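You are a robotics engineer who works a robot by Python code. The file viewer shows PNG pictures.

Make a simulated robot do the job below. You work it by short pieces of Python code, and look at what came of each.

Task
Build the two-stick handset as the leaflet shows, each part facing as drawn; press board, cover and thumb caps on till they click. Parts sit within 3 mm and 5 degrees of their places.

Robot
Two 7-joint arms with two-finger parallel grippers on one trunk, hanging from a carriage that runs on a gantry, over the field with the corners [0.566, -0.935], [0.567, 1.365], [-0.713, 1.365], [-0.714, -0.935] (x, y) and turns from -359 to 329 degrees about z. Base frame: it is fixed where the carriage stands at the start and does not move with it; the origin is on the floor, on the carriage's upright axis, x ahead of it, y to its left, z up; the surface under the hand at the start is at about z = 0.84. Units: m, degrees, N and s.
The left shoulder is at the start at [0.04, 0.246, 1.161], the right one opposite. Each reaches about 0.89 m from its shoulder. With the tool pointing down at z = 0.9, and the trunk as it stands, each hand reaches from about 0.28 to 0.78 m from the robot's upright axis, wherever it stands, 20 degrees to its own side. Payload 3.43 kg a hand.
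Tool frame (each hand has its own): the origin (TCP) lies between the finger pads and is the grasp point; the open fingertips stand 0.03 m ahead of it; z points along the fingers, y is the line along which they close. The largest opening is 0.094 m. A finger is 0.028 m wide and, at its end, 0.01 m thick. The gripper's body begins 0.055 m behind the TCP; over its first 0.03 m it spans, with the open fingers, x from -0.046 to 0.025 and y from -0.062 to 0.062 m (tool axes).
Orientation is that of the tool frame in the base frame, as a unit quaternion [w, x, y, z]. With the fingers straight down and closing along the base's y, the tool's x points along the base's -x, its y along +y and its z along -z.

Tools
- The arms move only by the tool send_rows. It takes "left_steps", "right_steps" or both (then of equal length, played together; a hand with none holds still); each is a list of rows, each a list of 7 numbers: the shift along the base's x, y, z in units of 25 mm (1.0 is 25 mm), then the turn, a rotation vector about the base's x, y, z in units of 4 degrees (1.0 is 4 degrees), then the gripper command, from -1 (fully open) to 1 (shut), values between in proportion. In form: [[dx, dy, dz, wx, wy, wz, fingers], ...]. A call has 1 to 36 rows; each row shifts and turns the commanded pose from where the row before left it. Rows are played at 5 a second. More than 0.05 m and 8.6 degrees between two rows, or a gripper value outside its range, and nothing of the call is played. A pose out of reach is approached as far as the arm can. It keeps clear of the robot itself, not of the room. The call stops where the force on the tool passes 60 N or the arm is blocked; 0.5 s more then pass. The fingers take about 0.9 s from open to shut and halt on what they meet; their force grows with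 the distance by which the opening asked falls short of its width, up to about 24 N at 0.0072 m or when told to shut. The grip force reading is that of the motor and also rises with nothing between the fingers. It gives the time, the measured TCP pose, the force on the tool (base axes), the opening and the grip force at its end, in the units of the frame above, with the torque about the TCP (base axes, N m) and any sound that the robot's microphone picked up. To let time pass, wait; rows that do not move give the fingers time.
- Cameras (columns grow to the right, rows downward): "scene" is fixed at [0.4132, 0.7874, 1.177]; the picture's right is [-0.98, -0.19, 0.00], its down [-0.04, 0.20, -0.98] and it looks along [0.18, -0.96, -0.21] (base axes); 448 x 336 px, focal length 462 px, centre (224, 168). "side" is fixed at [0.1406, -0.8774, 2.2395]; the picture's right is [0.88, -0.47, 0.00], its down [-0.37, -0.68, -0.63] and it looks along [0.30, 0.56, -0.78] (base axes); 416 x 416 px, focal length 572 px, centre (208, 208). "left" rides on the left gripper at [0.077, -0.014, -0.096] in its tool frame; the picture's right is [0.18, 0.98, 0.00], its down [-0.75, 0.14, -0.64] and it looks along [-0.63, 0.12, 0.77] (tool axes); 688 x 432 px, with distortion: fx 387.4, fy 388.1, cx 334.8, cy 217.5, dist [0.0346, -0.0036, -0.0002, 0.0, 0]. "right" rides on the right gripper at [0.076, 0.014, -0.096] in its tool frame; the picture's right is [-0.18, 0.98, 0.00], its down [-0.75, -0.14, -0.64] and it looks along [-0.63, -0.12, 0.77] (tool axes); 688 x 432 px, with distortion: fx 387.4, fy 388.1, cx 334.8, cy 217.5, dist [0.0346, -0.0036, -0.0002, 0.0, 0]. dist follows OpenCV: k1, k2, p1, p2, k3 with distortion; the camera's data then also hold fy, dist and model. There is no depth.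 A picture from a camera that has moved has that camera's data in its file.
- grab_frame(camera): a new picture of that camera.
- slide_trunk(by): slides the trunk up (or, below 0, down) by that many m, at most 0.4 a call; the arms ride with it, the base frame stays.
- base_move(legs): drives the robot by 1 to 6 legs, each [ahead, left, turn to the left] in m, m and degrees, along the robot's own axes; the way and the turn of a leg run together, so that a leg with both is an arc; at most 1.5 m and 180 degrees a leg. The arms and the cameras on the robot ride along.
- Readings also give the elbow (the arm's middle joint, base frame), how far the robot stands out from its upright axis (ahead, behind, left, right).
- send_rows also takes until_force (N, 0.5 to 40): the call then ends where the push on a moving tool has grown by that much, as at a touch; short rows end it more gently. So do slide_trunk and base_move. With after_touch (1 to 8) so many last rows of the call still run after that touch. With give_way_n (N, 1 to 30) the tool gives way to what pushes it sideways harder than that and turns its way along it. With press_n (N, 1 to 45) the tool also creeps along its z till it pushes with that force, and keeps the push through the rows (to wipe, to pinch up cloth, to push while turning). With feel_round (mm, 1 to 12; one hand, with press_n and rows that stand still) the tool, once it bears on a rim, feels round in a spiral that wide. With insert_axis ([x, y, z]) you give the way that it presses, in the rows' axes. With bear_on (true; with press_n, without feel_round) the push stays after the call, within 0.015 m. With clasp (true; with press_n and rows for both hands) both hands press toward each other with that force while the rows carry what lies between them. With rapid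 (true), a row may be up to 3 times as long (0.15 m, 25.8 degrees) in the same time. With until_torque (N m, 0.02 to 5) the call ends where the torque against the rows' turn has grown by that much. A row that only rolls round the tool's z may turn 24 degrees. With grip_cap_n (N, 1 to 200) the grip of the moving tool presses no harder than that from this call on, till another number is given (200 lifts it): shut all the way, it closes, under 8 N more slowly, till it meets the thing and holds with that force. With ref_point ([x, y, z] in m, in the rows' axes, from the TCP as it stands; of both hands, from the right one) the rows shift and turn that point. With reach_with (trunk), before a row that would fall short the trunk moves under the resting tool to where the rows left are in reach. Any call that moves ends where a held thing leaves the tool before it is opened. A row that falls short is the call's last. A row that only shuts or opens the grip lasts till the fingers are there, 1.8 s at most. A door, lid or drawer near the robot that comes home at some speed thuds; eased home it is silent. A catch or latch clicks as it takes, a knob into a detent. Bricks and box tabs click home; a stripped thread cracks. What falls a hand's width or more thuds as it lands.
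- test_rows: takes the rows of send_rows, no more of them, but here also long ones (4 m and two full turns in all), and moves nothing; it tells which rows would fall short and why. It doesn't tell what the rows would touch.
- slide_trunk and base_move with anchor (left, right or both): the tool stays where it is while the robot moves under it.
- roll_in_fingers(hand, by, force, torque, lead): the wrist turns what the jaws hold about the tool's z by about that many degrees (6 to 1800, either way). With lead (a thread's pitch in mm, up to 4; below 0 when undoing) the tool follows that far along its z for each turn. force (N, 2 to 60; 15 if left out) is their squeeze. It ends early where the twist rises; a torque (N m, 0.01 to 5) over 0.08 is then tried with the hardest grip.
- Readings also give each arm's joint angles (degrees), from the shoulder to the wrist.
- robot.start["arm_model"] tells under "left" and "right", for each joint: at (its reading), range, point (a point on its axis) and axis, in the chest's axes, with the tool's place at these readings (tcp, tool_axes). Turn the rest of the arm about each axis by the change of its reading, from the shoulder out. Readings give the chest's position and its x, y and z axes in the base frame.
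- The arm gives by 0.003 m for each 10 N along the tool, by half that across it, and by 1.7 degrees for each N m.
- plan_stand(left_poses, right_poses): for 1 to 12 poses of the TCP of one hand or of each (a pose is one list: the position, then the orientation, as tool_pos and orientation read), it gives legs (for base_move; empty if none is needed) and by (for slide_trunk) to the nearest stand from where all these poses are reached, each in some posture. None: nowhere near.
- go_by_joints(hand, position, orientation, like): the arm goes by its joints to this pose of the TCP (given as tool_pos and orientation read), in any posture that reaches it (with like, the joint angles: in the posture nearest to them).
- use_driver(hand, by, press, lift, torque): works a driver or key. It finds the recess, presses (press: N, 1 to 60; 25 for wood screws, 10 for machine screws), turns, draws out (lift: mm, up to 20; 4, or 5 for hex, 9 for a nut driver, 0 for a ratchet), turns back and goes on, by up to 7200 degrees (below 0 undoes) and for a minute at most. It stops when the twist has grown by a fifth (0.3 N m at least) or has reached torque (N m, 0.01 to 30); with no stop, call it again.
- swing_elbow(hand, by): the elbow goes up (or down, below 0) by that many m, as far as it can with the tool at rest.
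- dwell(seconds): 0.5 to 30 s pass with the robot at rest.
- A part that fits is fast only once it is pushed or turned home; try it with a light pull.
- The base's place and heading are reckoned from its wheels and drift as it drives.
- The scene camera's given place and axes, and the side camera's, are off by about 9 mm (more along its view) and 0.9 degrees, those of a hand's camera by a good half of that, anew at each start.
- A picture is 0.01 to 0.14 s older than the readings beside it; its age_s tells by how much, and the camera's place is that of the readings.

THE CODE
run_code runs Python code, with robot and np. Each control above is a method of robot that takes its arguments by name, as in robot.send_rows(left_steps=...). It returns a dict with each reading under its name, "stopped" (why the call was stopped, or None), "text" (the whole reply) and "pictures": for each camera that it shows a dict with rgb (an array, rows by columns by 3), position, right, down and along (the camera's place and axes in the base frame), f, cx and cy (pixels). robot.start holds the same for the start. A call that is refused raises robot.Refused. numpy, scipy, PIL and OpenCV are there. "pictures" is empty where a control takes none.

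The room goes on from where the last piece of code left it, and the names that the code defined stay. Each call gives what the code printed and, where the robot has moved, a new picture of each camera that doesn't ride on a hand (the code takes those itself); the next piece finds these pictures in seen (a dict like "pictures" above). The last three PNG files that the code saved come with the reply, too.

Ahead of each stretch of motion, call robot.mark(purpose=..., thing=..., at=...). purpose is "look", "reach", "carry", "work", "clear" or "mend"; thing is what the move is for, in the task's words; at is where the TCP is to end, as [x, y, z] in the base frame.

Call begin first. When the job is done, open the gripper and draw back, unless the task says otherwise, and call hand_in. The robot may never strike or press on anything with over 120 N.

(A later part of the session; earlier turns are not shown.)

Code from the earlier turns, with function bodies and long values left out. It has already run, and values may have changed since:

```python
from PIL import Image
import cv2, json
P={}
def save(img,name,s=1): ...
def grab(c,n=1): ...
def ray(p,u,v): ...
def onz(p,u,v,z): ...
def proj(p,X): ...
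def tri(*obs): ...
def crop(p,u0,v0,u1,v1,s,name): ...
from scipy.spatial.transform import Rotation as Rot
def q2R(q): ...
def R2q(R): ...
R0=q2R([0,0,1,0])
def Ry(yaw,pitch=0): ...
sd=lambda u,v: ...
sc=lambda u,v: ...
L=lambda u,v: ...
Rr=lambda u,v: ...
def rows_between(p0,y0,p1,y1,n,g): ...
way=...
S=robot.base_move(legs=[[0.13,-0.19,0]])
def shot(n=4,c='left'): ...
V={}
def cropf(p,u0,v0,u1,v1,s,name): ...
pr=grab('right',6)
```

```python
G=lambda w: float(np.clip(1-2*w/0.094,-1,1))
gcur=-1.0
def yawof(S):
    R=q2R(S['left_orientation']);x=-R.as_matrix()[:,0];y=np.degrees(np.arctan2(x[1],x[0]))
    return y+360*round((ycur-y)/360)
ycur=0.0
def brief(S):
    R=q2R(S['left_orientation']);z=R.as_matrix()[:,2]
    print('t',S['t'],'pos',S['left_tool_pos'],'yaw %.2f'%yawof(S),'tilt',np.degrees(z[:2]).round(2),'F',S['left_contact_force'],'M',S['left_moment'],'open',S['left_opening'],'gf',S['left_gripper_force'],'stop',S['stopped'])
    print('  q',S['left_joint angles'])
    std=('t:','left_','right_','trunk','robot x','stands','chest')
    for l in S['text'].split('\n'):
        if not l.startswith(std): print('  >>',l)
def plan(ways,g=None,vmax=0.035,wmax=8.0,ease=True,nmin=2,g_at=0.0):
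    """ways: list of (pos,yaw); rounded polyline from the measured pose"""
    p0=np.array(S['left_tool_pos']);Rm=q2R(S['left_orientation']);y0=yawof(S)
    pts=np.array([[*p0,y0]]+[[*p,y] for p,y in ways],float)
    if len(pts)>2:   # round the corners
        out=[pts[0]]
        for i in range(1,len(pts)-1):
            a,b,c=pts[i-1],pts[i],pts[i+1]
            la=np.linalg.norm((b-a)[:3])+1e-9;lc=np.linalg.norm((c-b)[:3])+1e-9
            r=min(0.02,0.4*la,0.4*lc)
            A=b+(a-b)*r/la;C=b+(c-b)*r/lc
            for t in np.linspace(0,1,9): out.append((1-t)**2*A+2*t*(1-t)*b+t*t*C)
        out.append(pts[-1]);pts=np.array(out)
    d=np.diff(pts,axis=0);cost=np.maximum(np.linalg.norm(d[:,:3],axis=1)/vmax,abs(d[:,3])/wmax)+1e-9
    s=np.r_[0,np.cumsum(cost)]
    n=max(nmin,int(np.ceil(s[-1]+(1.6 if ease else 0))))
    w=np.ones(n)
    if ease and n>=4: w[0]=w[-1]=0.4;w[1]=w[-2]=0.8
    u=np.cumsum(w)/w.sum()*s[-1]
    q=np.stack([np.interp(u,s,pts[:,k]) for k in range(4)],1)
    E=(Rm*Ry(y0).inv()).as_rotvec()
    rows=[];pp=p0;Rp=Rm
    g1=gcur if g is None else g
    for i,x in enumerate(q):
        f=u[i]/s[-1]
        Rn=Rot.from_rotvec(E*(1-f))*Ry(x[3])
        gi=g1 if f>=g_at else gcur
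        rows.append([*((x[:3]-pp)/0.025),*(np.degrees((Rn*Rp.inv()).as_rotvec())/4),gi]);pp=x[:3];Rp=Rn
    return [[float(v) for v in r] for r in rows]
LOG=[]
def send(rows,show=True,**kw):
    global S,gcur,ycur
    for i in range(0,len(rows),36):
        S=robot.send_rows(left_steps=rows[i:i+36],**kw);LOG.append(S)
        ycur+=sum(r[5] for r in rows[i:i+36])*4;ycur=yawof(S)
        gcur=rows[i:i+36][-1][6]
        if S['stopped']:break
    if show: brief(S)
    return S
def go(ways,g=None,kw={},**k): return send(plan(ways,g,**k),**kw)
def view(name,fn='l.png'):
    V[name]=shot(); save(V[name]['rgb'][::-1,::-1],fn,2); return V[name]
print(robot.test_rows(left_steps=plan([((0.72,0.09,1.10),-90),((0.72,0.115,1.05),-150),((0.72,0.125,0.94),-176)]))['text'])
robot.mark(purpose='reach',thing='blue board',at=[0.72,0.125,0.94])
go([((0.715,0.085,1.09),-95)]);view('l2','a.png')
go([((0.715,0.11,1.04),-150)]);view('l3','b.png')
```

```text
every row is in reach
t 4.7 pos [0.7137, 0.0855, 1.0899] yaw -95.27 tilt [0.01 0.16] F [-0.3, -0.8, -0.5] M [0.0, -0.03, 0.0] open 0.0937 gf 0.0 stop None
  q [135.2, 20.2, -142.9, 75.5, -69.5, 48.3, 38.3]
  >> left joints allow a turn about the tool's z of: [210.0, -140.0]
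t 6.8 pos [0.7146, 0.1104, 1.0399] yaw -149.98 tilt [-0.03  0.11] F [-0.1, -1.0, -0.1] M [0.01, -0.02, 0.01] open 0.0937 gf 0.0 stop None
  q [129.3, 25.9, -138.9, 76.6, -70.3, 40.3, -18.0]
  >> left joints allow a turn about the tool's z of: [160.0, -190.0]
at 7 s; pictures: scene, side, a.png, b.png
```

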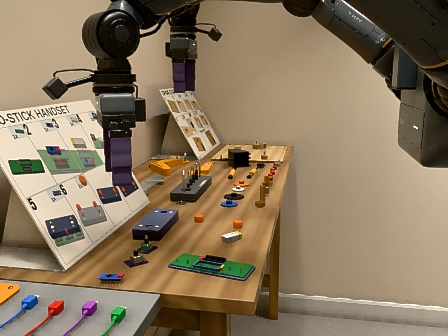

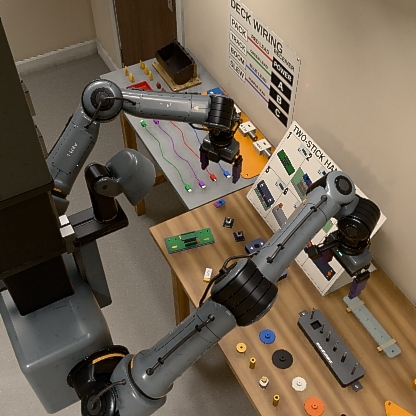

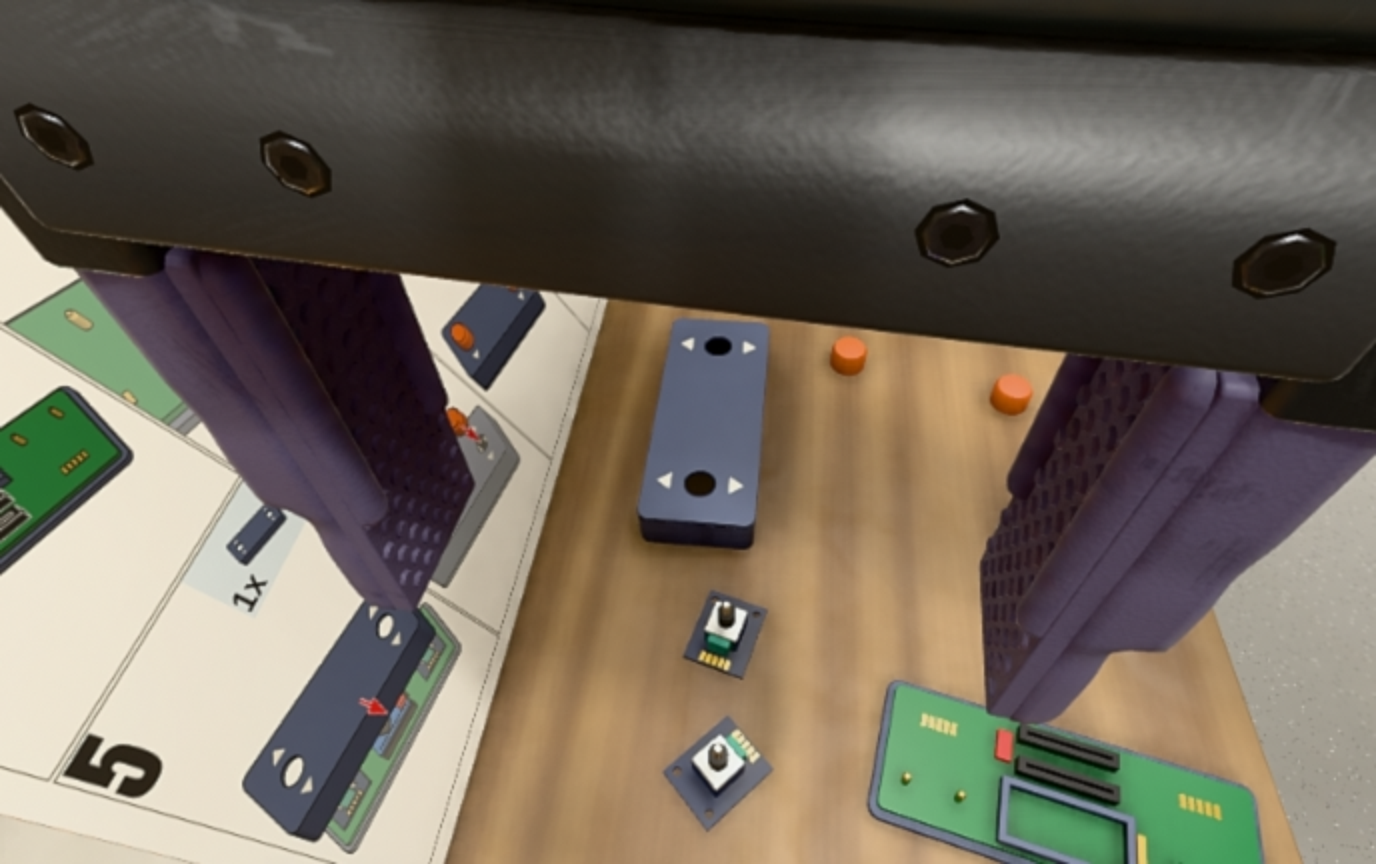

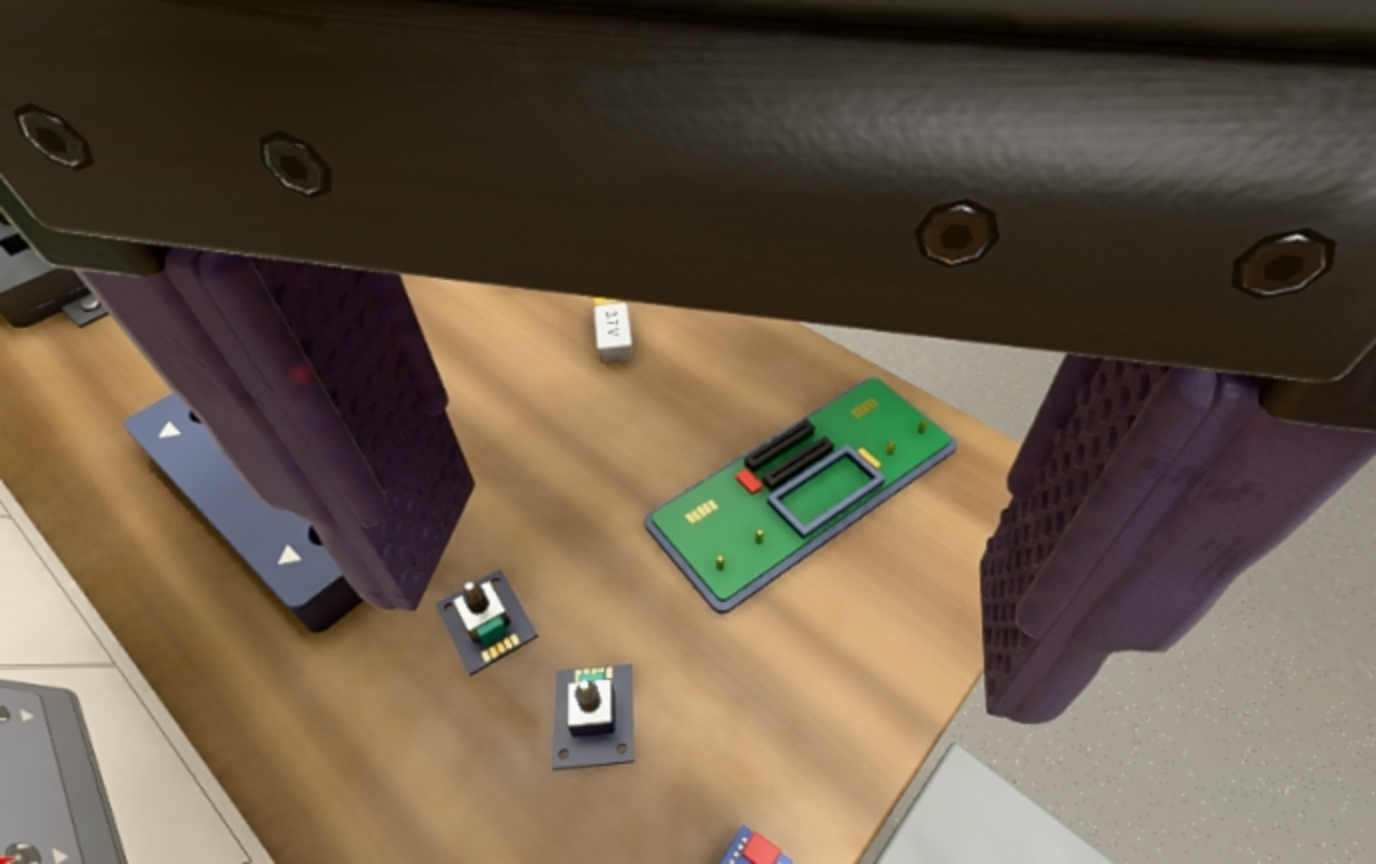

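```python
F2=lambda name,u,v:(V[name],687-((u+.5)/2-.5),431-((v+.5)/2-.5))
print([onz(*F2('l1',*uv),0.85) for uv in [(556,799),(598,802),(546,862),(590,862)]])
go([((0.715,0.125,0.95),-176)],g=G(0.045));view('l4','a.png')
```

```text
[array([0.7331, 0.1343, 0.85  ]), array([0.7356, 0.1143, 0.85  ]), array([0.7071, 0.1304, 0.85  ]), array([0.7108, 0.1108, 0.85  ])]
t 8.2 pos [0.7167, 0.1251, 0.9479] yaw -175.76 tilt [-0.34 -0.01] F [-0.2, 0.7, 0.1] M [0.0, -0.03, 0.0] open 0.0453 gf 0.1 stop None
  q [118.2, 31.2, -133.5, 77.3, -68.1, 29.5, -43.9]
  >> left joints allow a turn about the tool's z of: [130.0, -220.0]
at 8 s; pictures: scene, side, a.png
```

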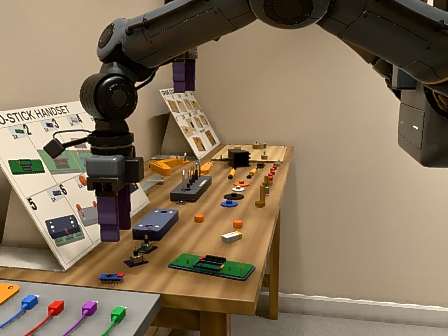

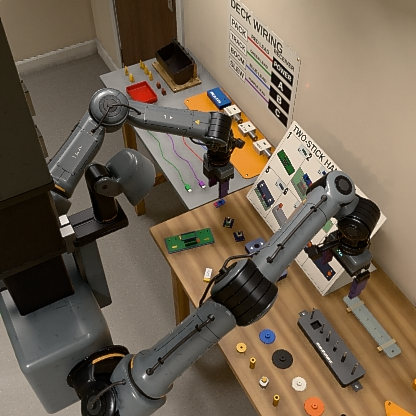

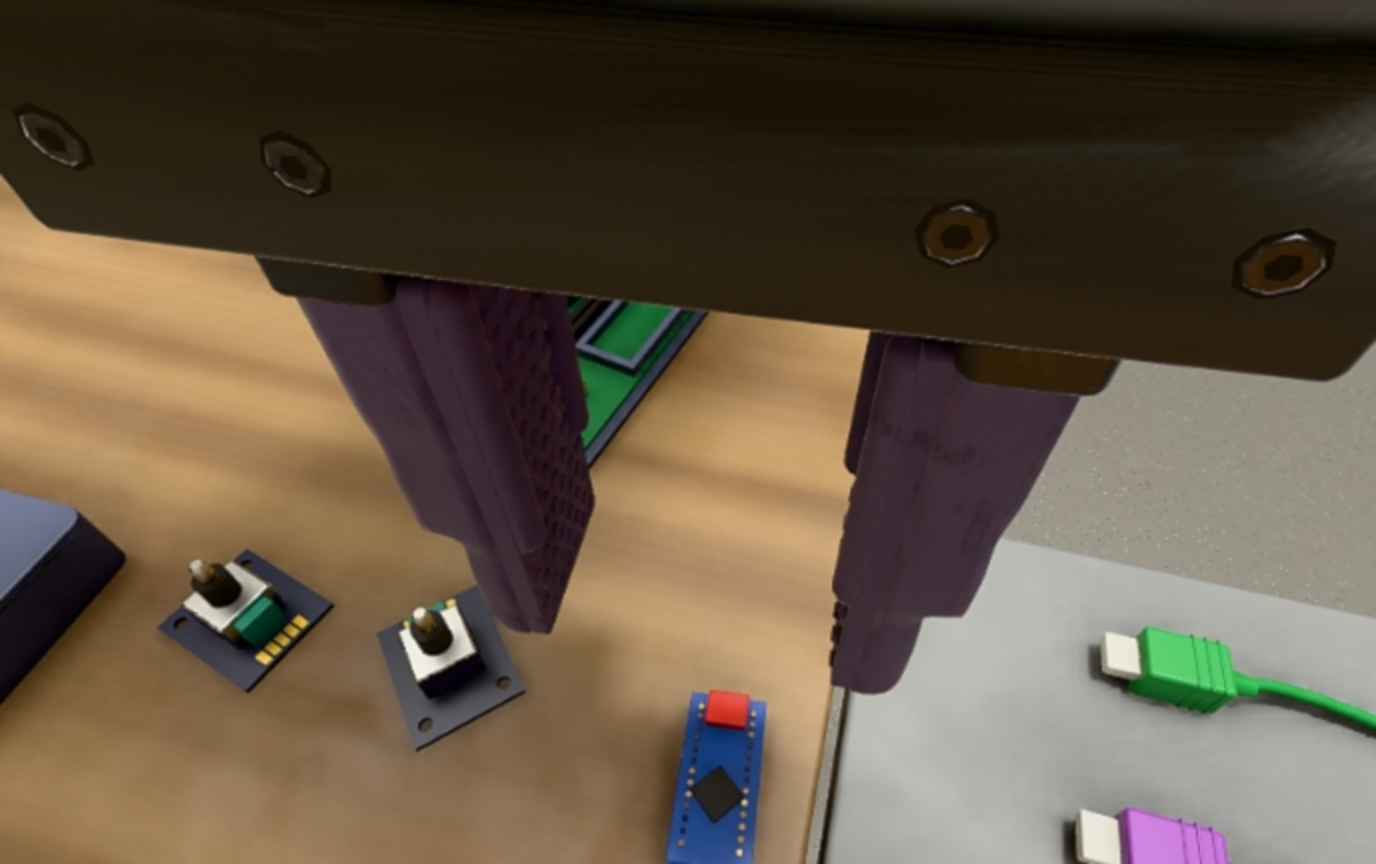

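```python
from scipy.optimize import least_squares
def camM(p):
    M=np.stack([p['right'],p['down'],p['along']],1);U,_,Vt=np.linalg.svd(M);return U@Vt
for k in V:
    p=V[k];R=q2R(p['tq']).as_matrix();print(k,R.T@(p['position']-p['tp']),np.degrees(Rot.from_matrix(R.T@camM(p)).as_rotvec()))
OBS={
'l1':dict(chip=(570,835),gp1=(404,822),gp2=(398,847),bl3=(556,799),bl4=(598,802)),
'l2':dict(j2a=(712,590),j2b=(768,607),j2c=(741,677),j2d=(683,657),j1a=(729,715),j1b=(773,769),j1c=(708,829),j1d=(663,771),j1h1=(677,770),j1h2=(709,815),red=(1004,745),gold1=(938,724),gold2=(1200,806)),
'l3':dict(j2a=(436,603),j2b=(500,570),j2c=(537,636),j2d=(471,673),j1a=(556,669),j1b=(632,664),j1c=(634,761),j1d=(552,767),j1h1=(563,754),j1h2=(622,749),red=(749,481),gold1=(701,511),gold2=(864,408),bl1=(743,826)),
'l4':dict(j2a=(159,627),j2b=(246,549),j2c=(333,604),j2d=(248,688),j1a=(376,634),j1b=(476,586),j1c=(524,689),j1d=(417,746),j1h1=(425,724),j1h2=(503,682),bl1=(692,692),chip=(717,793),gp1=(1102,672),gp2=(1104,632)),
}
def sheet(items,fn,half=14,s=10,cols=5):
    tiles=[]
    for name,lab,(u,v) in items:
        im=np.clip(V[name]['rgb'],0,255).astype(np.uint8)[::-1,::-1].copy()
        x=(u+.5)/2-.5;y=(v+.5)/2-.5;N=2*half*s
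        M=np.array([[1/s,0,x-half],[0,1/s,y-half]])
        t=cv2.warpAffine(im,M,(N,N),flags=cv2.INTER_CUBIC|cv2.WARP_INVERSE_MAP)
        cv2.drawMarker(t,(N//2,N//2),(0,255,255),cv2.MARKER_CROSS,14,1)
        cv2.putText(t,name+' '+lab,(3,14),0,0.5,(255,255,255),1);t[-1]=0;t[:,-1]=0
        tiles.append(t)
    while len(tiles)%cols: tiles.append(tiles[0]*0)
    save(np.vstack([np.hstack(tiles[i:i+cols]) for i in range(0,len(tiles),cols)]),fn)
it=[(n,k,uv) for n in OBS for k,uv in OBS[n].items()]
sheet(it,'a.png',half=8,s=10,cols=8)
```

```text
l0 [ 0.0759 -0.0142 -0.0938] [-33.2688 -27.6255  75.9979]
l1 [ 0.0772 -0.0148 -0.0938] [-33.1393 -27.5979  75.8998]
l2 [ 0.0782 -0.0159 -0.0929] [-33.1381 -27.5438  75.8676]
l3 [ 0.0762 -0.015  -0.0943] [-33.322  -27.5775  75.8163]
l4 [ 0.0762 -0.0142 -0.0954] [-33.1922 -27.6229  75.8702]
at 8 s; pictures: a.png
```

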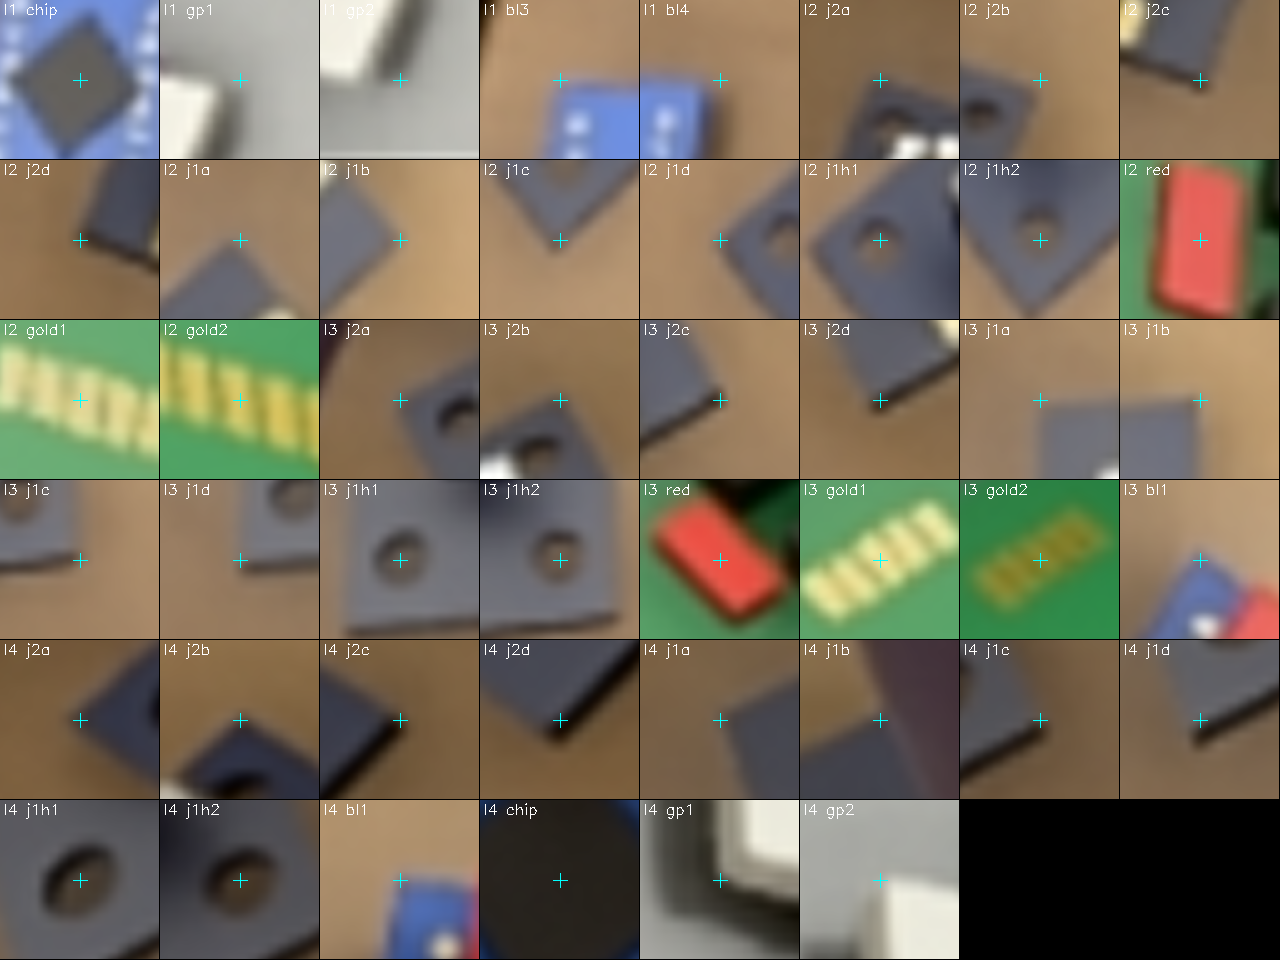

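```python
for i in range(3):
    r=robot.grab_frame(camera='left');print(r['pictures']['left']['position'],r['pictures']['left']['along'],r['taken'])
print(r['text']); print(V['l4']['position'])
OBS['l1'].update(chip=(569,836),gp1=(400,823),gp2=(390,847.5),bl3=(555.5,799.5),bl4=(596,802))
OBS['l2'].update(j2a=(711,589.5),j2b=(767.5,608.5),j2c=(741.5,677),j2d=(684,655.5),j1a=(728,716),j1b=(772.5,768.5),j1c=(707,830),j1d=(663,772.5),j1h2=(709,813.7),gold1=(938.5,724),gold2=(1199.3,806.5))
OBS['l3'].update(j2c=(537,633.5),j2d=(470.5,673),j1a=(556,670),j1b=(632,663.5),j1c=(633.5,759),j1d=(552,767),j1h2=(621.5,748),gold2=(864.3,407.5),bl1=(743,824))
OBS['l4'].update(j2a=(157,627),j2c=(332.5,603),j2d=(245,689.5),j1a=(376,633),j1b=(477,586.5),j1c=(524.5,689),j1d=(415.5,747.5))
def BA(OBS,src,sp=0.0007,sr=0.1,spx=0.4,same=[],verbose=True):
    names=list(OBS);pts=sorted({k for n in names for k in OBS[n] if sum(k in OBS[m] for m in names)>1})
    Mnom=Rot.from_rotvec(np.radians([-33.2,-27.6,75.88])).as_matrix();tnom=np.array([0.077,-0.014,-0.096])
    base={}
    for n in names:
        p=V[n]
        if src=='cam': M=camM(p);R=M@Mnom.T;t=p['position']-R@tnom
        else: R=q2R(p['tq']).as_matrix();t=p['tp']
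        base[n]=(R,t)
    def cam(n,c,e):
        R,t=base[n];R=Rot.from_rotvec(e[3:]).as_matrix()@R
        M=R@Rot.from_rotvec(c[3:]).as_matrix()@Mnom
        q=dict(V[n]);q.update(position=t+e[:3]+R@(tnom+c[:3]),right=M[:,0],down=M[:,1],along=M[:,2]);return q
    X0=[tri(*[F2(n,*OBS[n][k]) for n in names if k in OBS[n]])[0] for k in pts]
    nv=len(names)
    def res(x):
        c=x[:6];E=x[6:6+6*nv].reshape(-1,6);X=x[6+6*nv:].reshape(-1,3);r=[]
        for i,n in enumerate(names):
            q=cam(n,c,E[i]);ks=[k for k in OBS[n] if k in pts]
            r+=list(((proj(q,X[[pts.index(k) for k in ks]])-np.array([F2(n,*OBS[n][k])[1:] for k in ks]))/spx).ravel())
        r+=list((E[:,:3]/sp).ravel())+list((np.degrees(E[:,3:])/sr).ravel())+list(c[:3]/0.004)+list(np.degrees(c[3:])/0.5)
        for g in same:
            z=np.array([X[pts.index(k),2] for k in g if k in pts]);r+=list((z-z.mean())/0.0001)
        return np.array(r)
    s=least_squares(res,np.r_[np.zeros(6+6*nv),np.ravel(X0)],loss='soft_l1',x_scale=0.001)
    x=s.x;E=x[6:6+6*nv].reshape(-1,6);X=dict(zip(pts,x[6+6*nv:].reshape(-1,3)))
    sd=np.sqrt(np.diag(np.linalg.inv(s.jac.T@s.jac)))
    if verbose:
        print(src,'cost',s.cost,'dt',x[:3]*1e3,'+-',sd[:3]*1e3,'dr',np.degrees(x[3:6]),'+-',np.degrees(sd[3:6]))
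        for n,e in zip(names,E): print(' ',n,(e[:3]*1e3).round(2),np.degrees(e[3:]).round(2))
    return x[:6],{n:cam(n,x[:6],E[i]) for i,n in enumerate(names)},X
same=[['j2a','j2b','j2c','j2d','j1a','j1b','j1c','j1d','j1h1','j1h2'],['gold1','gold2']]
for src in ['tcp','cam']:
    c,C,X=BA(OBS,src,same=same)
    print({k:v.round(4).tolist() for k,v in X.items()})
```

```text
[0.7922 0.1449 1.0428] [-0.6251 -0.1643 -0.7631] 
[0.7922 0.1449 1.0428] [-0.6251 -0.1643 -0.7631] 
[0.7922 0.1449 1.0428] [-0.6251 -0.1643 -0.7631] 
taken
[0.7922 0.1449 1.0428]
tcp cost 33.02766362261572 dt [-16.7709   4.1436   0.0361] +- [1.9656 2.1949 3.9997] dr [-0.5586 -0.2138 -0.016 ] +- [0.3971 0.3338 0.4979]
  l1 [0.73 0.38 0.52] [ 0.03 -0.05 -0.02]
  l2 [-7.41  0.23 -0.47] [0.05 0.1  0.14]
  l3 [-0.3   0.1  -0.05] [-0.01  0.   -0.04]
  l4 [ 0.63 -1.97  0.02] [-0.06 -0.02 -0.02]
{'bl1': [0.7025, 0.1127, 0.8473], 'chip': [0.7336, 0.1271, 0.882], 'gold1': [0.6164, 0.0198, 0.8484], 'gold2': [0.5178, 0.0413, 0.8484], 'gp1': [0.7164, 0.1808, 0.9324], 'gp2': [0.7085, 0.1823, 0.9302], 'j1a': [0.7063, 0.0222, 0.8415], 'j1b': [0.6857, 0.0428, 0.8415], 'j1c': [0.7107, 0.0685, 0.8415], 'j1d': [0.7315, 0.0481, 0.8415], 'j1h1': [0.7257, 0.0475, 0.8415], 'j1h2': [0.7106, 0.0624, 0.8416], 'j2a': [0.7193, -0.0377, 0.8415], 'j2b': [0.6915, -0.0299, 0.8415], 'j2c': [0.7011, 0.005, 0.8415], 'j2d': [0.7288, -0.0028, 0.8415], 'red': [0.5906, 0.0263, 0.8499]}
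cam cost 32.52655405899071 dt [-17.2831   4.7361  -0.0638] +- [1.9555 2.2581 4.0003] dr [-0.5941 -0.3136 -0.0592] +- [0.404  0.3537 0.5032]
  l1 [0.28 0.98 0.45] [ 0.07 -0.02 -0.01]
  l2 [-6.66 -0.62 -0.14] [-0.02  0.12  0.16]
  l3 [-0.07  0.84 -0.49] [ 0.04 -0.02 -0.06]
  l4 [ 0.73 -1.62  0.16] [-0.06 -0.01 -0.02]
{'bl1': [0.702, 0.1127, 0.8498], 'chip': [0.7327, 0.127, 0.8842], 'gold1': [0.6177, 0.0215, 0.852], 'gold2': [0.5208, 0.0425, 0.852], 'gp1': [0.7159, 0.1799, 0.9337], 'gp2': [0.708, 0.1814, 0.9315], 'j1a': [0.7059, 0.0237, 0.8445], 'j1b': [0.6857, 0.0439, 0.8445], 'j1c': [0.7102, 0.0693, 0.8445], 'j1d': [0.7307, 0.0493, 0.8445], 'j1h1': [0.725, 0.0486, 0.8445], 'j1h2': [0.7101, 0.0633, 0.8445], 'j2a': [0.7188, -0.0352, 0.8445], 'j2b': [0.6914, -0.0276, 0.8445], 'j2c': [0.7008, 0.0067, 0.8445], 'j2d': [0.7281, -0.0009, 0.8445], 'red': [0.5923, 0.0278, 0.8533]}
at 8 s; pictures: none, as the robot has not moved
```

```python
names=list(OBS)
for k in sorted({k for n in names for k in OBS[n]}):
    o=[F2(n,*OBS[n][k]) for n in names if k in OBS[n]]
    if len(o)>1: print(k,tri(*o),[onz(*a,0.843)[:2] for a in o])
print('grey corner',tri(L(468,22),sc(480,885),F2('l3',957,743)))
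p=grab('side',4);crop(p,90,50,290,280,5,'a.png')
p=grab('scene',4);crop(p,0,150,280,336,4,'b.png')
```

```text
bl1 (array([0.708 , 0.1218, 0.8193]), [0.0026, 0.0026]) [array([0.713 , 0.1273]), array([0.7168, 0.1219])]
chip (array([0.728 , 0.1323, 0.803 ]), [0.0003, 0.0003]) [array([0.7204, 0.1248]), array([0.7388, 0.1342])]
gold1 (array([0.6067, 0.0209, 0.8056]), [0.0042, 0.0042]) [array([0.6157, 0.039 ]), array([0.6262, 0.033 ])]
gold2 (array([0.4985, 0.0468, 0.811 ]), [0.0042, 0.0042]) [array([0.5159, 0.0608]), array([0.5259, 0.0543])]
gp1 (array([0.7054, 0.2002, 0.8808]), [0.0091, 0.0091]) [array([0.7109, 0.2053]), array([0.6831, 0.2251])]
gp2 (array([0.696 , 0.2006, 0.8809]), [0.0096, 0.0096]) [array([0.7005, 0.2052]), array([0.6711, 0.2264])]
j1a (array([0.7111, 0.0266, 0.8147]), [0.0089, 0.0018, 0.0081]) [array([0.7061, 0.0445]), array([0.7183, 0.0385]), array([0.723 , 0.0338])]
j1b (array([0.6876, 0.0474, 0.8109]), [0.0077, 0.0013, 0.0076]) [array([0.6861, 0.0641]), array([0.6973, 0.059 ]), array([0.7031, 0.0541])]
j1c (array([0.7145, 0.0744, 0.8061]), [0.0073, 0.0014, 0.007]) [array([0.7111, 0.0895]), array([0.7223, 0.0842]), array([0.7272, 0.0793])]
j1d (array([0.7381, 0.053 , 0.8098]), [0.0086, 0.0016, 0.0079]) [array([0.7312, 0.07  ]), array([0.7431, 0.064 ]), array([0.7476, 0.0592])]
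j1h1 (array([0.7317, 0.0518, 0.8089]), [0.0078, 0.0018, 0.0076]) [array([0.7256, 0.0685]), array([0.7376, 0.0637]), array([0.7418, 0.0587])]
j1h2 (array([0.7146, 0.0681, 0.8079]), [0.0077, 0.0017, 0.0073]) [array([0.7108, 0.0836]), array([0.7224, 0.0783]), array([0.7269, 0.0731])]
j2a (array([ 0.7263, -0.0338,  0.8213]), [0.0091, 0.0017, 0.0083]) [array([ 0.7189, -0.015 ]), array([ 0.7311, -0.0199]), array([ 0.7361, -0.0243])]
j2b (array([ 0.6961, -0.0276,  0.8182]), [0.0089, 0.0023, 0.0082]) [array([ 0.6911, -0.0076]), array([ 0.7042, -0.012 ]), array([ 0.7088, -0.0167])]
j2c (array([0.7059, 0.0086, 0.8164]), [0.0084, 0.0017, 0.0077]) [array([0.7014, 0.0268]), array([0.7131, 0.0216]), array([0.718 , 0.0174])]
j2d (array([0.736 , 0.0012, 0.8179]), [0.0089, 0.0017, 0.0084]) [array([0.7282, 0.0193]), array([0.7404, 0.0144]), array([0.7453, 0.0095])]
red (array([0.5782, 0.0288, 0.8088]), [0.004, 0.004]) [array([0.5892, 0.0449]), array([0.5991, 0.0389])]
grey corner (array([0.6299, 0.162 , 0.834 ]), [0.0109, 0.0045, 0.01])
at 8 s; pictures: a.png, b.png
```

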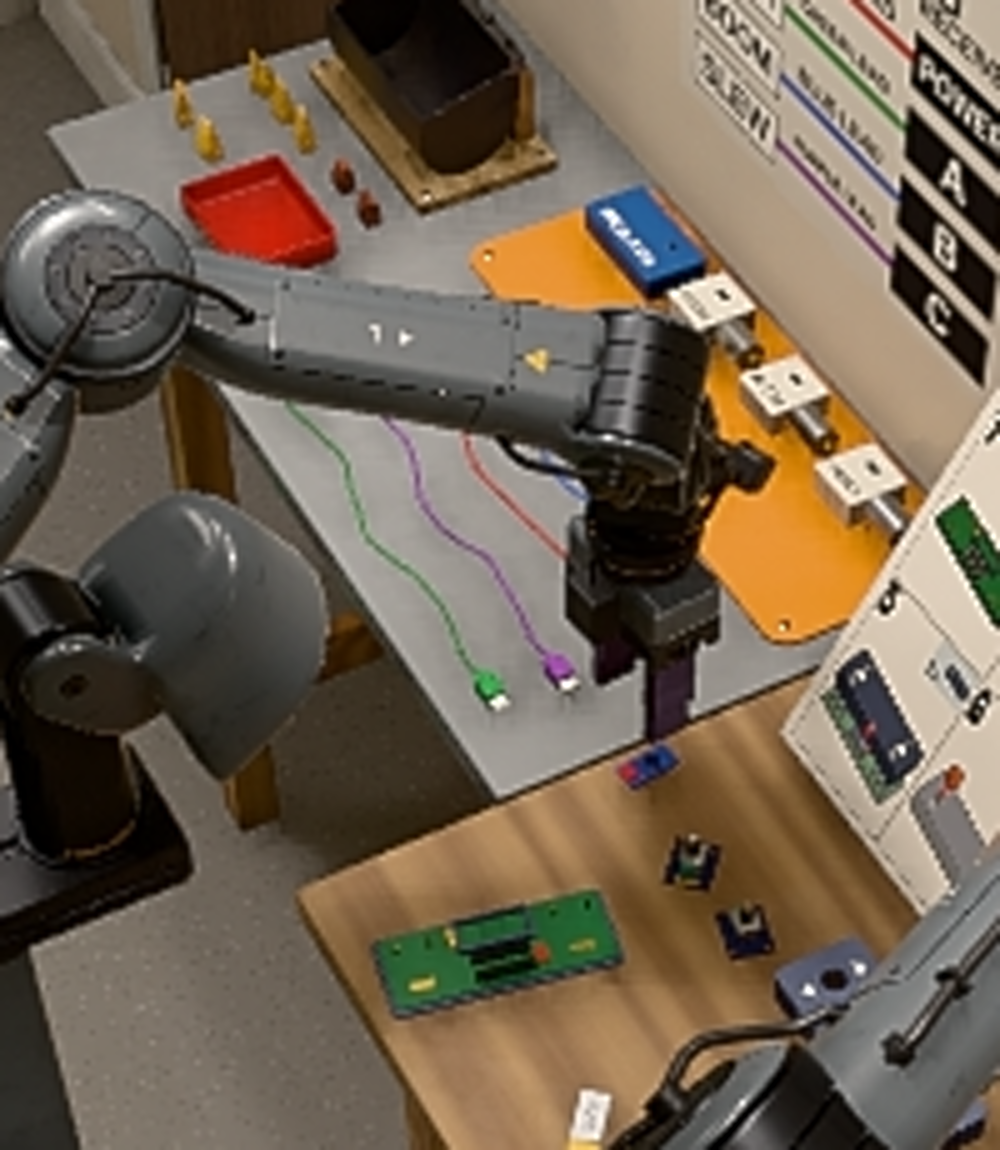

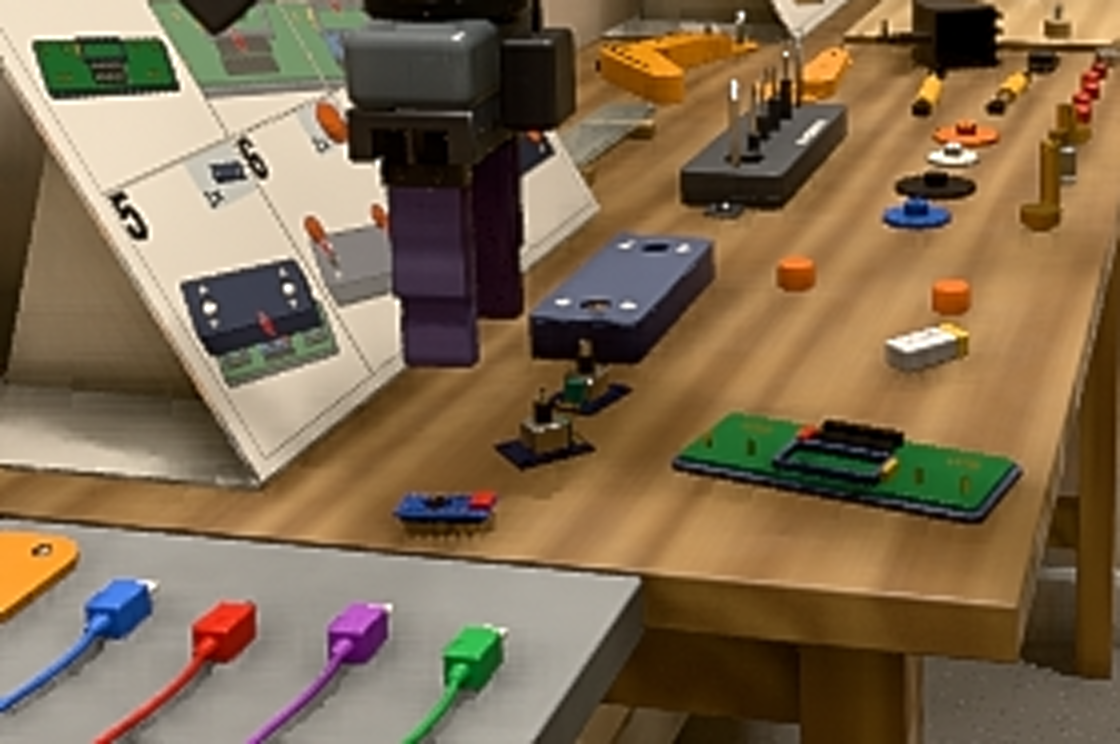

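```python
OBS['l1'].pop('gp1');OBS['l4'].pop('gp1');OBS['l4']['gp2']=(1078,811)
for src in ['tcp','cam']:
    c,C,X=BA(OBS,src,same=same)
    print({k:v.round(4).tolist() for k,v in X.items()})
def toolcam(c):
    Mnom=Rot.from_rotvec(np.radians([-33.2,-27.6,75.88])).as_matrix();tnom=np.array([0.077,-0.014,-0.096])
    M=Rot.from_rotvec(c[3:]).as_matrix()@Mnom
    q=dict(V['l4']);q.update(position=tnom+c[:3],right=M[:,0],down=M[:,1],along=M[:,2]);return q
toF2=lambda uv:np.stack([(687-uv[...,0]+.5)*2-.5,(431-uv[...,1]+.5)*2-.5],-1)
for cc in (c*0,c):
  for w in (0.0937,0.0453):
    print(w,toF2(proj(toolcam(cc),np.array([[0.014,w/2,0.03],[-0.014,w/2,0.03],[0.014,-w/2,0.03],[-0.014,-w/2,0.03]]))).round(0).tolist())
def gam(p,g=0.6):
    q=dict(p);q['rgb']=255*(p['rgb']/255)**g;return q
cropf(gam(V['l4']),220,220,480,360,5,'a.png');cropf(gam(V['l3']),170,220,560,370,3.5,'b.png')
```

```text
tcp cost 15.621376451924082 dt [-9.4868 -0.3785  0.027 ] +- [1.9334 1.6574 3.9994] dr [-0.8451 -0.1911 -0.0165] +- [0.274  0.3292 0.4932]
  l1 [-0.16  0.13 -0.04] [0.01 0.02 0.  ]
  l2 [-0.04 -0.68  0.05] [-0.04  0.02  0.16]
  l3 [ 0.51  0.12 -0.  ] [-0.01 -0.06 -0.03]
  l4 [-0.23  0.25 -0.01] [ 0.02  0.02 -0.07]
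{'bl1': [0.708, 0.1189, 0.8456], 'chip': [0.7309, 0.1313, 0.8492], 'gold1': [0.6218, 0.0257, 0.8475], 'gold2': [0.5232, 0.0475, 0.8475], 'gp2': [0.7118, 0.2132, 0.8453], 'j1a': [0.712, 0.028, 0.8408], 'j1b': [0.6914, 0.0487, 0.8408], 'j1c': [0.7165, 0.0746, 0.8408], 'j1d': [0.7373, 0.0541, 0.8408], 'j1h1': [0.7315, 0.0534, 0.8408], 'j1h2': [0.7163, 0.0684, 0.8408], 'j2a': [0.725, -0.0323, 0.8408], 'j2b': [0.6971, -0.0245, 0.8408], 'j2c': [0.7067, 0.0107, 0.8408], 'j2d': [0.7346, 0.0028, 0.8408], 'red': [0.596, 0.0322, 0.8489]}
cam cost 19.163691948318693 dt [-10.3989   1.4118  -0.0096] +- [1.9367 1.7175 3.9993] dr [-0.7138 -0.201  -0.0688] +- [0.2858 0.3329 0.502 ]
  l1 [-0.28  0.2  -0.07] [0.02 0.03 0.01]
  l2 [ 0.06 -2.91  0.27] [-0.08  0.01  0.18]
  l3 [ 0.45  0.27 -0.25] [ 0.01 -0.06 -0.05]
  l4 [-0.18  0.25  0.06] [ 0.01  0.02 -0.06]
{'bl1': [0.7071, 0.1178, 0.847], 'chip': [0.7302, 0.1302, 0.852], 'gold1': [0.6225, 0.0259, 0.85], 'gold2': [0.5253, 0.0472, 0.85], 'gp2': [0.7112, 0.2108, 0.8482], 'j1a': [0.7112, 0.028, 0.8423], 'j1b': [0.6908, 0.0484, 0.8423], 'j1c': [0.7156, 0.0741, 0.8423], 'j1d': [0.7362, 0.0538, 0.8423], 'j1h1': [0.7305, 0.0532, 0.8423], 'j1h2': [0.7155, 0.068, 0.8423], 'j2a': [0.7242, -0.0315, 0.8423], 'j2b': [0.6966, -0.0238, 0.8423], 'j2c': [0.7061, 0.0109, 0.8423], 'j2d': [0.7337, 0.0032, 0.8423], 'red': [0.597, 0.0323, 0.8512]}
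0.0937 [[443.0, 562.0], [497.0, 445.0], [963.0, 652.0], [959.0, 515.0]]
0.0453 [[570.0, 583.0], [610.0, 462.0], [820.0, 627.0], [833.0, 496.0]]
0.0937 [[436.0, 620.0], [494.0, 492.0], [985.0, 719.0], [978.0, 567.0]]
0.0453 [[569.0, 643.0], [612.0, 510.0], [833.0, 691.0], [845.0, 546.0]]
at 8 s; pictures: a.png, b.png
```

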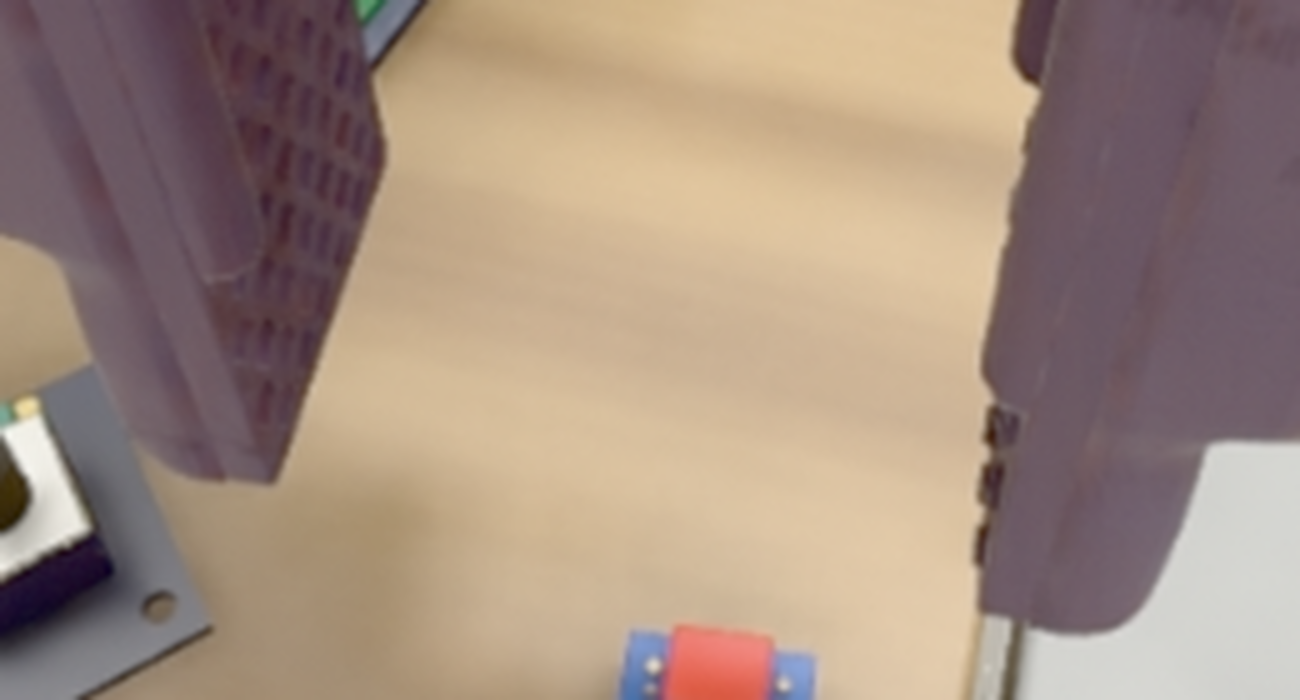

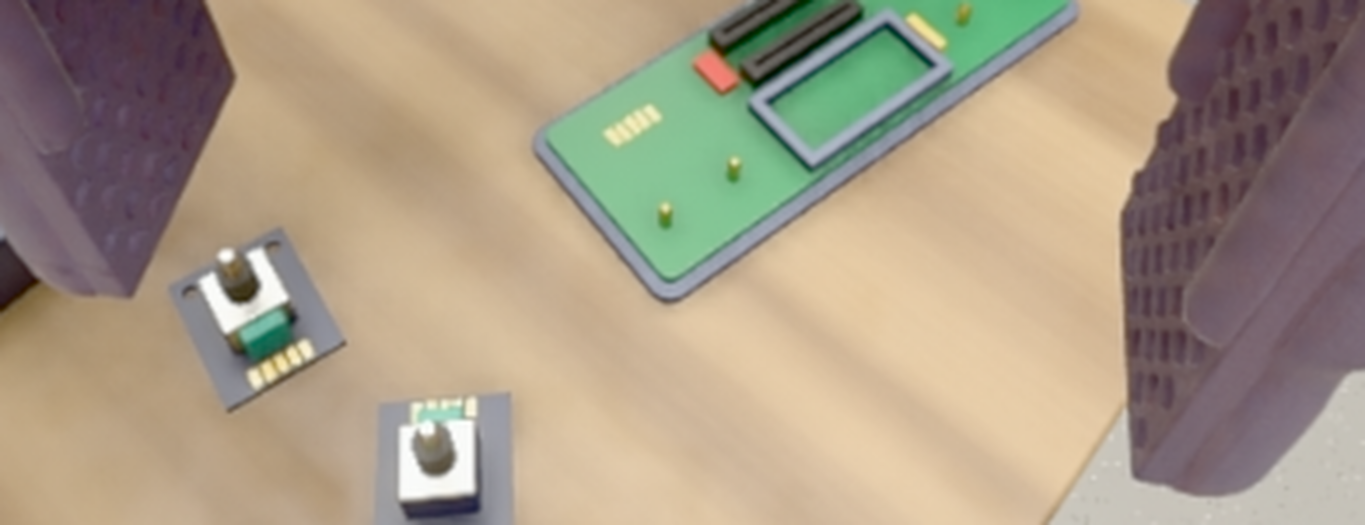

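```python
AM=robot.start['arm_model']['left']
def fk(q):
    T=np.eye(4)
    for a0,a,pt,ax in zip(AM['at'],q,AM['point'],AM['axis']):
        ax=np.array(ax)/np.linalg.norm(ax);R=Rot.from_rotvec(ax*np.radians(a-a0)).as_matrix()
        A=np.eye(4);A[:3,:3]=R;A[:3,3]=np.array(pt)-R@pt;T=T@A
    return T[:3,:3]@AM['tcp']+T[:3,3],T[:3,:3]@np.array(AM['tool_axes']).T
Mnom=Rot.from_rotvec(np.radians([-33.2,-27.6,75.88])).as_matrix();tnom=np.array([0.077,-0.014,-0.096])
tg=[((0.715,0.085,1.09),-95),((0.715,0.11,1.04),-150),((0.715,0.125,0.95),-176)]
cum=np.zeros(3);cR=Rot.identity();vs=['l1','l2','l3','l4']
qs=[[135.0, 12.0, -141.7, 60.5, -83.7, 56.2, 120.5]]+[s['left_joint angles'] for s in LOG]
print([(s['chest position'],s['robot x, y, heading'],s['chest axes'][0],s['trunk travel left (down, up)']) for s in LOG])
Rc=Rot.from_euler('z',0.55,degrees=True).as_matrix()
for i,n in enumerate(vs):
    p=V[n];p['cum']=cum.copy();p['cR']=cR
    R=camM(p)@Mnom.T;f,fR=fk(qs[i])
    print(n,'tcp',p['tp']-cum,'cam',p['position']-R@tnom-cum,'fk',Rc@f+[0.131,-0.192,1.161]-cum)
    print('    rot',[np.degrees((cR.inv()*r*R0.inv()).as_rotvec()).round(2) for r in (q2R(p['tq']),Rot.from_matrix(R),Rot.from_matrix(Rc@fR))])
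    if i<3: cum=cum+np.array(tg[i][0])-p['tp'];cR=Ry(tg[i][1])*q2R(p['tq']).inv()*cR
```

```text
[([0.1317, -0.1929, 1.1612], [0.1295, -0.1912, 0.6], [1.0, 0.0088, 0.0], [-0.474, 0.307]), ([0.1317, -0.1928, 1.1614], [0.1295, -0.1912, 0.6], [1.0, 0.0088, 0.0], [-0.474, 0.307]), ([0.1317, -0.1928, 1.1614], [0.1295, -0.1912, 0.6], [1.0, 0.0088, -0.0001], [-0.474, 0.307])]
l1 tcp [0.7222 0.0605 1.1566] cam [0.7219 0.0596 1.1543] fk [0.72   0.0619 1.1553]
    rot [array([0.  , 0.  , 0.46]), array([-0.04,  0.04,  0.44]), array([0.  , 0.13, 0.59])]
l2 tcp [0.7209 0.061  1.1565] cam [0.7191 0.0625 1.1533] fk [0.7191 0.0616 1.1555]
    rot [array([-0.01,  0.16,  0.19]), array([-0.03,  0.24,  0.22]), array([-0.  ,  0.2 ,  0.32])]
l3 tcp [0.7205 0.0614 1.1564] cam [0.7193 0.0616 1.1548] fk [0.72   0.0613 1.1555]
    rot [array([-0.12,  0.19,  0.21]), array([-0.04,  0.13,  0.28]), array([-0.09,  0.17,  0.3 ])]
l4 tcp [0.7222 0.0615 1.1543] cam [0.7213 0.0617 1.1537] fk [0.7204 0.0616 1.1547]
    rot [array([-0.13, -0.15,  0.45]), array([-0.15, -0.16,  0.45]), array([-0.13, -0.17,  0.36])]
at 8 s; pictures: none, as the robot has not moved
```

```python
Rc=Rot.from_euler('z',0.0088).as_matrix()
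def est(S,p=None):
    f,fR=fk(S['left_joint angles'])
    zc=1.1614+(-0.474-S['trunk travel left (down, up)'][0]) if abs(-0.474-S['trunk travel left (down, up)'][0])<1e-6 else S['chest position'][2]
    f=Rc@f+[0.1321,-0.1920,zc];Rs=[Rc@fR,q2R(S['left_orientation']).as_matrix()]
    ps=[f,np.array(S['left_tool_pos'])];w=[0.7,0.15]
    if p is not None:
        R=camM(p)@Mnom.T;Rs.append(R);ps.append(p['position']-R@tnom+[0,0,0.001]);w.append(0.15)
    return np.average(ps,axis=0,weights=w),Rot.from_matrix(np.array(Rs)).mean()
S1={'left_joint angles':qs[0],'trunk travel left (down, up)':[-0.474,0.307],'left_orientation':V['l1']['tq'],'left_tool_pos':V['l1']['tp']}
for n,s in zip(vs,[S1]+LOG):
    V[n]['S']=s;a,b=est(s,V[n]);V[n]['tp']=a;V[n]['tq']=np.array(R2q(b))
def view(name,fn='l.png'):
    p=shot();p['S']=S;a,b=est(S,p);p['tp']=a;p['tq']=np.array(R2q(b));V[name]=p
    if fn: save(p['rgb'][::-1,::-1],fn,2)
    print(name,'est',a,'tilt',np.degrees(b.as_matrix()[:2,2]).round(2))
FING=[(0.0937,1,1,(416,610)),(0.0937,-1,1,(474,484)),(0.0937,1,-1,(988,712)),(0.0937,-1,-1,(981,563)),(0.0453,1,1,(549.5,633)),(0.0453,-1,1,(594.5,500)),(0.0453,1,-1,(832,684))]
def BA(OBS,sp=0.0004,sr=0.07,spx=0.4,same=[],verbose=True):
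    names=list(OBS);pts=sorted({k for n in names for k in OBS[n] if sum(k in OBS[m] for m in names)>1})
    def cam(n,c,e):
        R=q2R(V[n]['tq']).as_matrix();t=V[n]['tp'];R=Rot.from_rotvec(e[3:]).as_matrix()@R
        M=R@Rot.from_rotvec(c[3:]).as_matrix()@Mnom
        q=dict(V[n]);q.update(position=t+e[:3]+R@(tnom+c[:3]),right=M[:,0],down=M[:,1],along=M[:,2]);return q
    X0=[tri(*[F2(n,*OBS[n][k]) for n in names if k in OBS[n]])[0] for k in pts]
    X0=[[a[0],a[1],0.845] for a in X0]
    nv=len(names)
    def res(x):
        c=x[:6];E=x[9:9+6*nv].reshape(-1,6);X=x[9+6*nv:].reshape(-1,3);r=[]
        tc=toolcam(c)
        for w,sx,sy,uv in FING: r+=list((toF2(proj(tc,np.array([sx*(0.014+x[6]),sy*(w/2+x[7]),0.03+x[8]])))-uv)/2.0)
        r+=[x[6]/0.0007,x[7]/0.001,x[8]/0.0005]
        for i,n in enumerate(names):
            q=cam(n,c,E[i]);ks=[k for k in OBS[n] if k in pts]
            r+=list(((proj(q,X[[pts.index(k) for k in ks]])-np.array([F2(n,*OBS[n][k])[1:] for k in ks]))/spx).ravel())
        r+=list((E[:,:3]/sp).ravel())+list((np.degrees(E[:,3:])/sr).ravel())+list(c[:3]/0.008)+list(np.degrees(c[3:])/1.0)
        for g in same:
            z=np.array([X[pts.index(k),2] for k in g if k in pts]);r+=list((z-z.mean())/0.0001)
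        return np.array(r)
    s=least_squares(res,np.r_[np.zeros(9+6*nv),np.ravel(X0)],x_scale=0.001)
    s=least_squares(res,s.x,loss='soft_l1',f_scale=2,x_scale=0.001)
    x=s.x;E=x[9:9+6*nv].reshape(-1,6);X=dict(zip(pts,x[9+6*nv:].reshape(-1,3)))
    sd=np.sqrt(np.diag(np.linalg.inv(s.jac.T@s.jac)))
    if verbose:
        print('cost',s.cost,'dt',x[:3]*1e3,'+-',sd[:3]*1e3,'dr',np.degrees(x[3:6]),'+-',np.degrees(sd[3:6]),'fing',x[6:9]*1e3, (s.fun[:14]*2).round(1))
        for n,e in zip(names,E): print(' ',n,(e[:3]*1e3).round(2),np.degrees(e[3:]).round(2))
    return x[:6],{n:cam(n,x[:6],E[i]) for i,n in enumerate(names)},X
c,C,X=BA(OBS,same=same)
print({k:v.round(4).tolist() for k,v in X.items()})
```

```text
cost 19.20243880703441 dt [-11.2582  -0.5765   3.4668] +- [0.9016 0.4554 1.05  ] dr [-0.8178 -0.1365 -0.2228] +- [0.1066 0.1896 0.1983] fing [-0.3929  1.1507 -0.0142] [-0.8 -0.4  1.2 -0.4 -0.   0.6 -0.2 -1.1  0.  -0.1  0.1  1.8  0.  -0.3]
  l1 [-0.16  0.13 -0.03] [0.02 0.02 0.01]
  l2 [ 0.06 -0.43  0.04] [-0.05  0.    0.09]
  l3 [ 0.03  0.36 -0.02] [ 0.02 -0.02 -0.06]
  l4 [ 0.06 -0.07  0.01] [ 0.    0.   -0.03]
{'bl1': [0.7071, 0.1185, 0.8447], 'chip': [0.73, 0.1309, 0.8494], 'gold1': [0.6221, 0.0259, 0.8465], 'gold2': [0.5244, 0.0472, 0.8465], 'gp2': [0.7108, 0.2116, 0.8455], 'j1a': [0.7114, 0.0286, 0.84], 'j1b': [0.6909, 0.049, 0.84], 'j1c': [0.7157, 0.0747, 0.84], 'j1d': [0.7363, 0.0545, 0.84], 'j1h1': [0.7306, 0.0538, 0.84], 'j1h2': [0.7155, 0.0686, 0.84], 'j2a': [0.7245, -0.031, 0.84], 'j2b': [0.6968, -0.0233, 0.84], 'j2c': [0.7063, 0.0115, 0.84], 'j2d': [0.7339, 0.0037, 0.84], 'red': [0.5965, 0.0323, 0.8478]}
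at 8 s; pictures: none, as the robot has not moved
```

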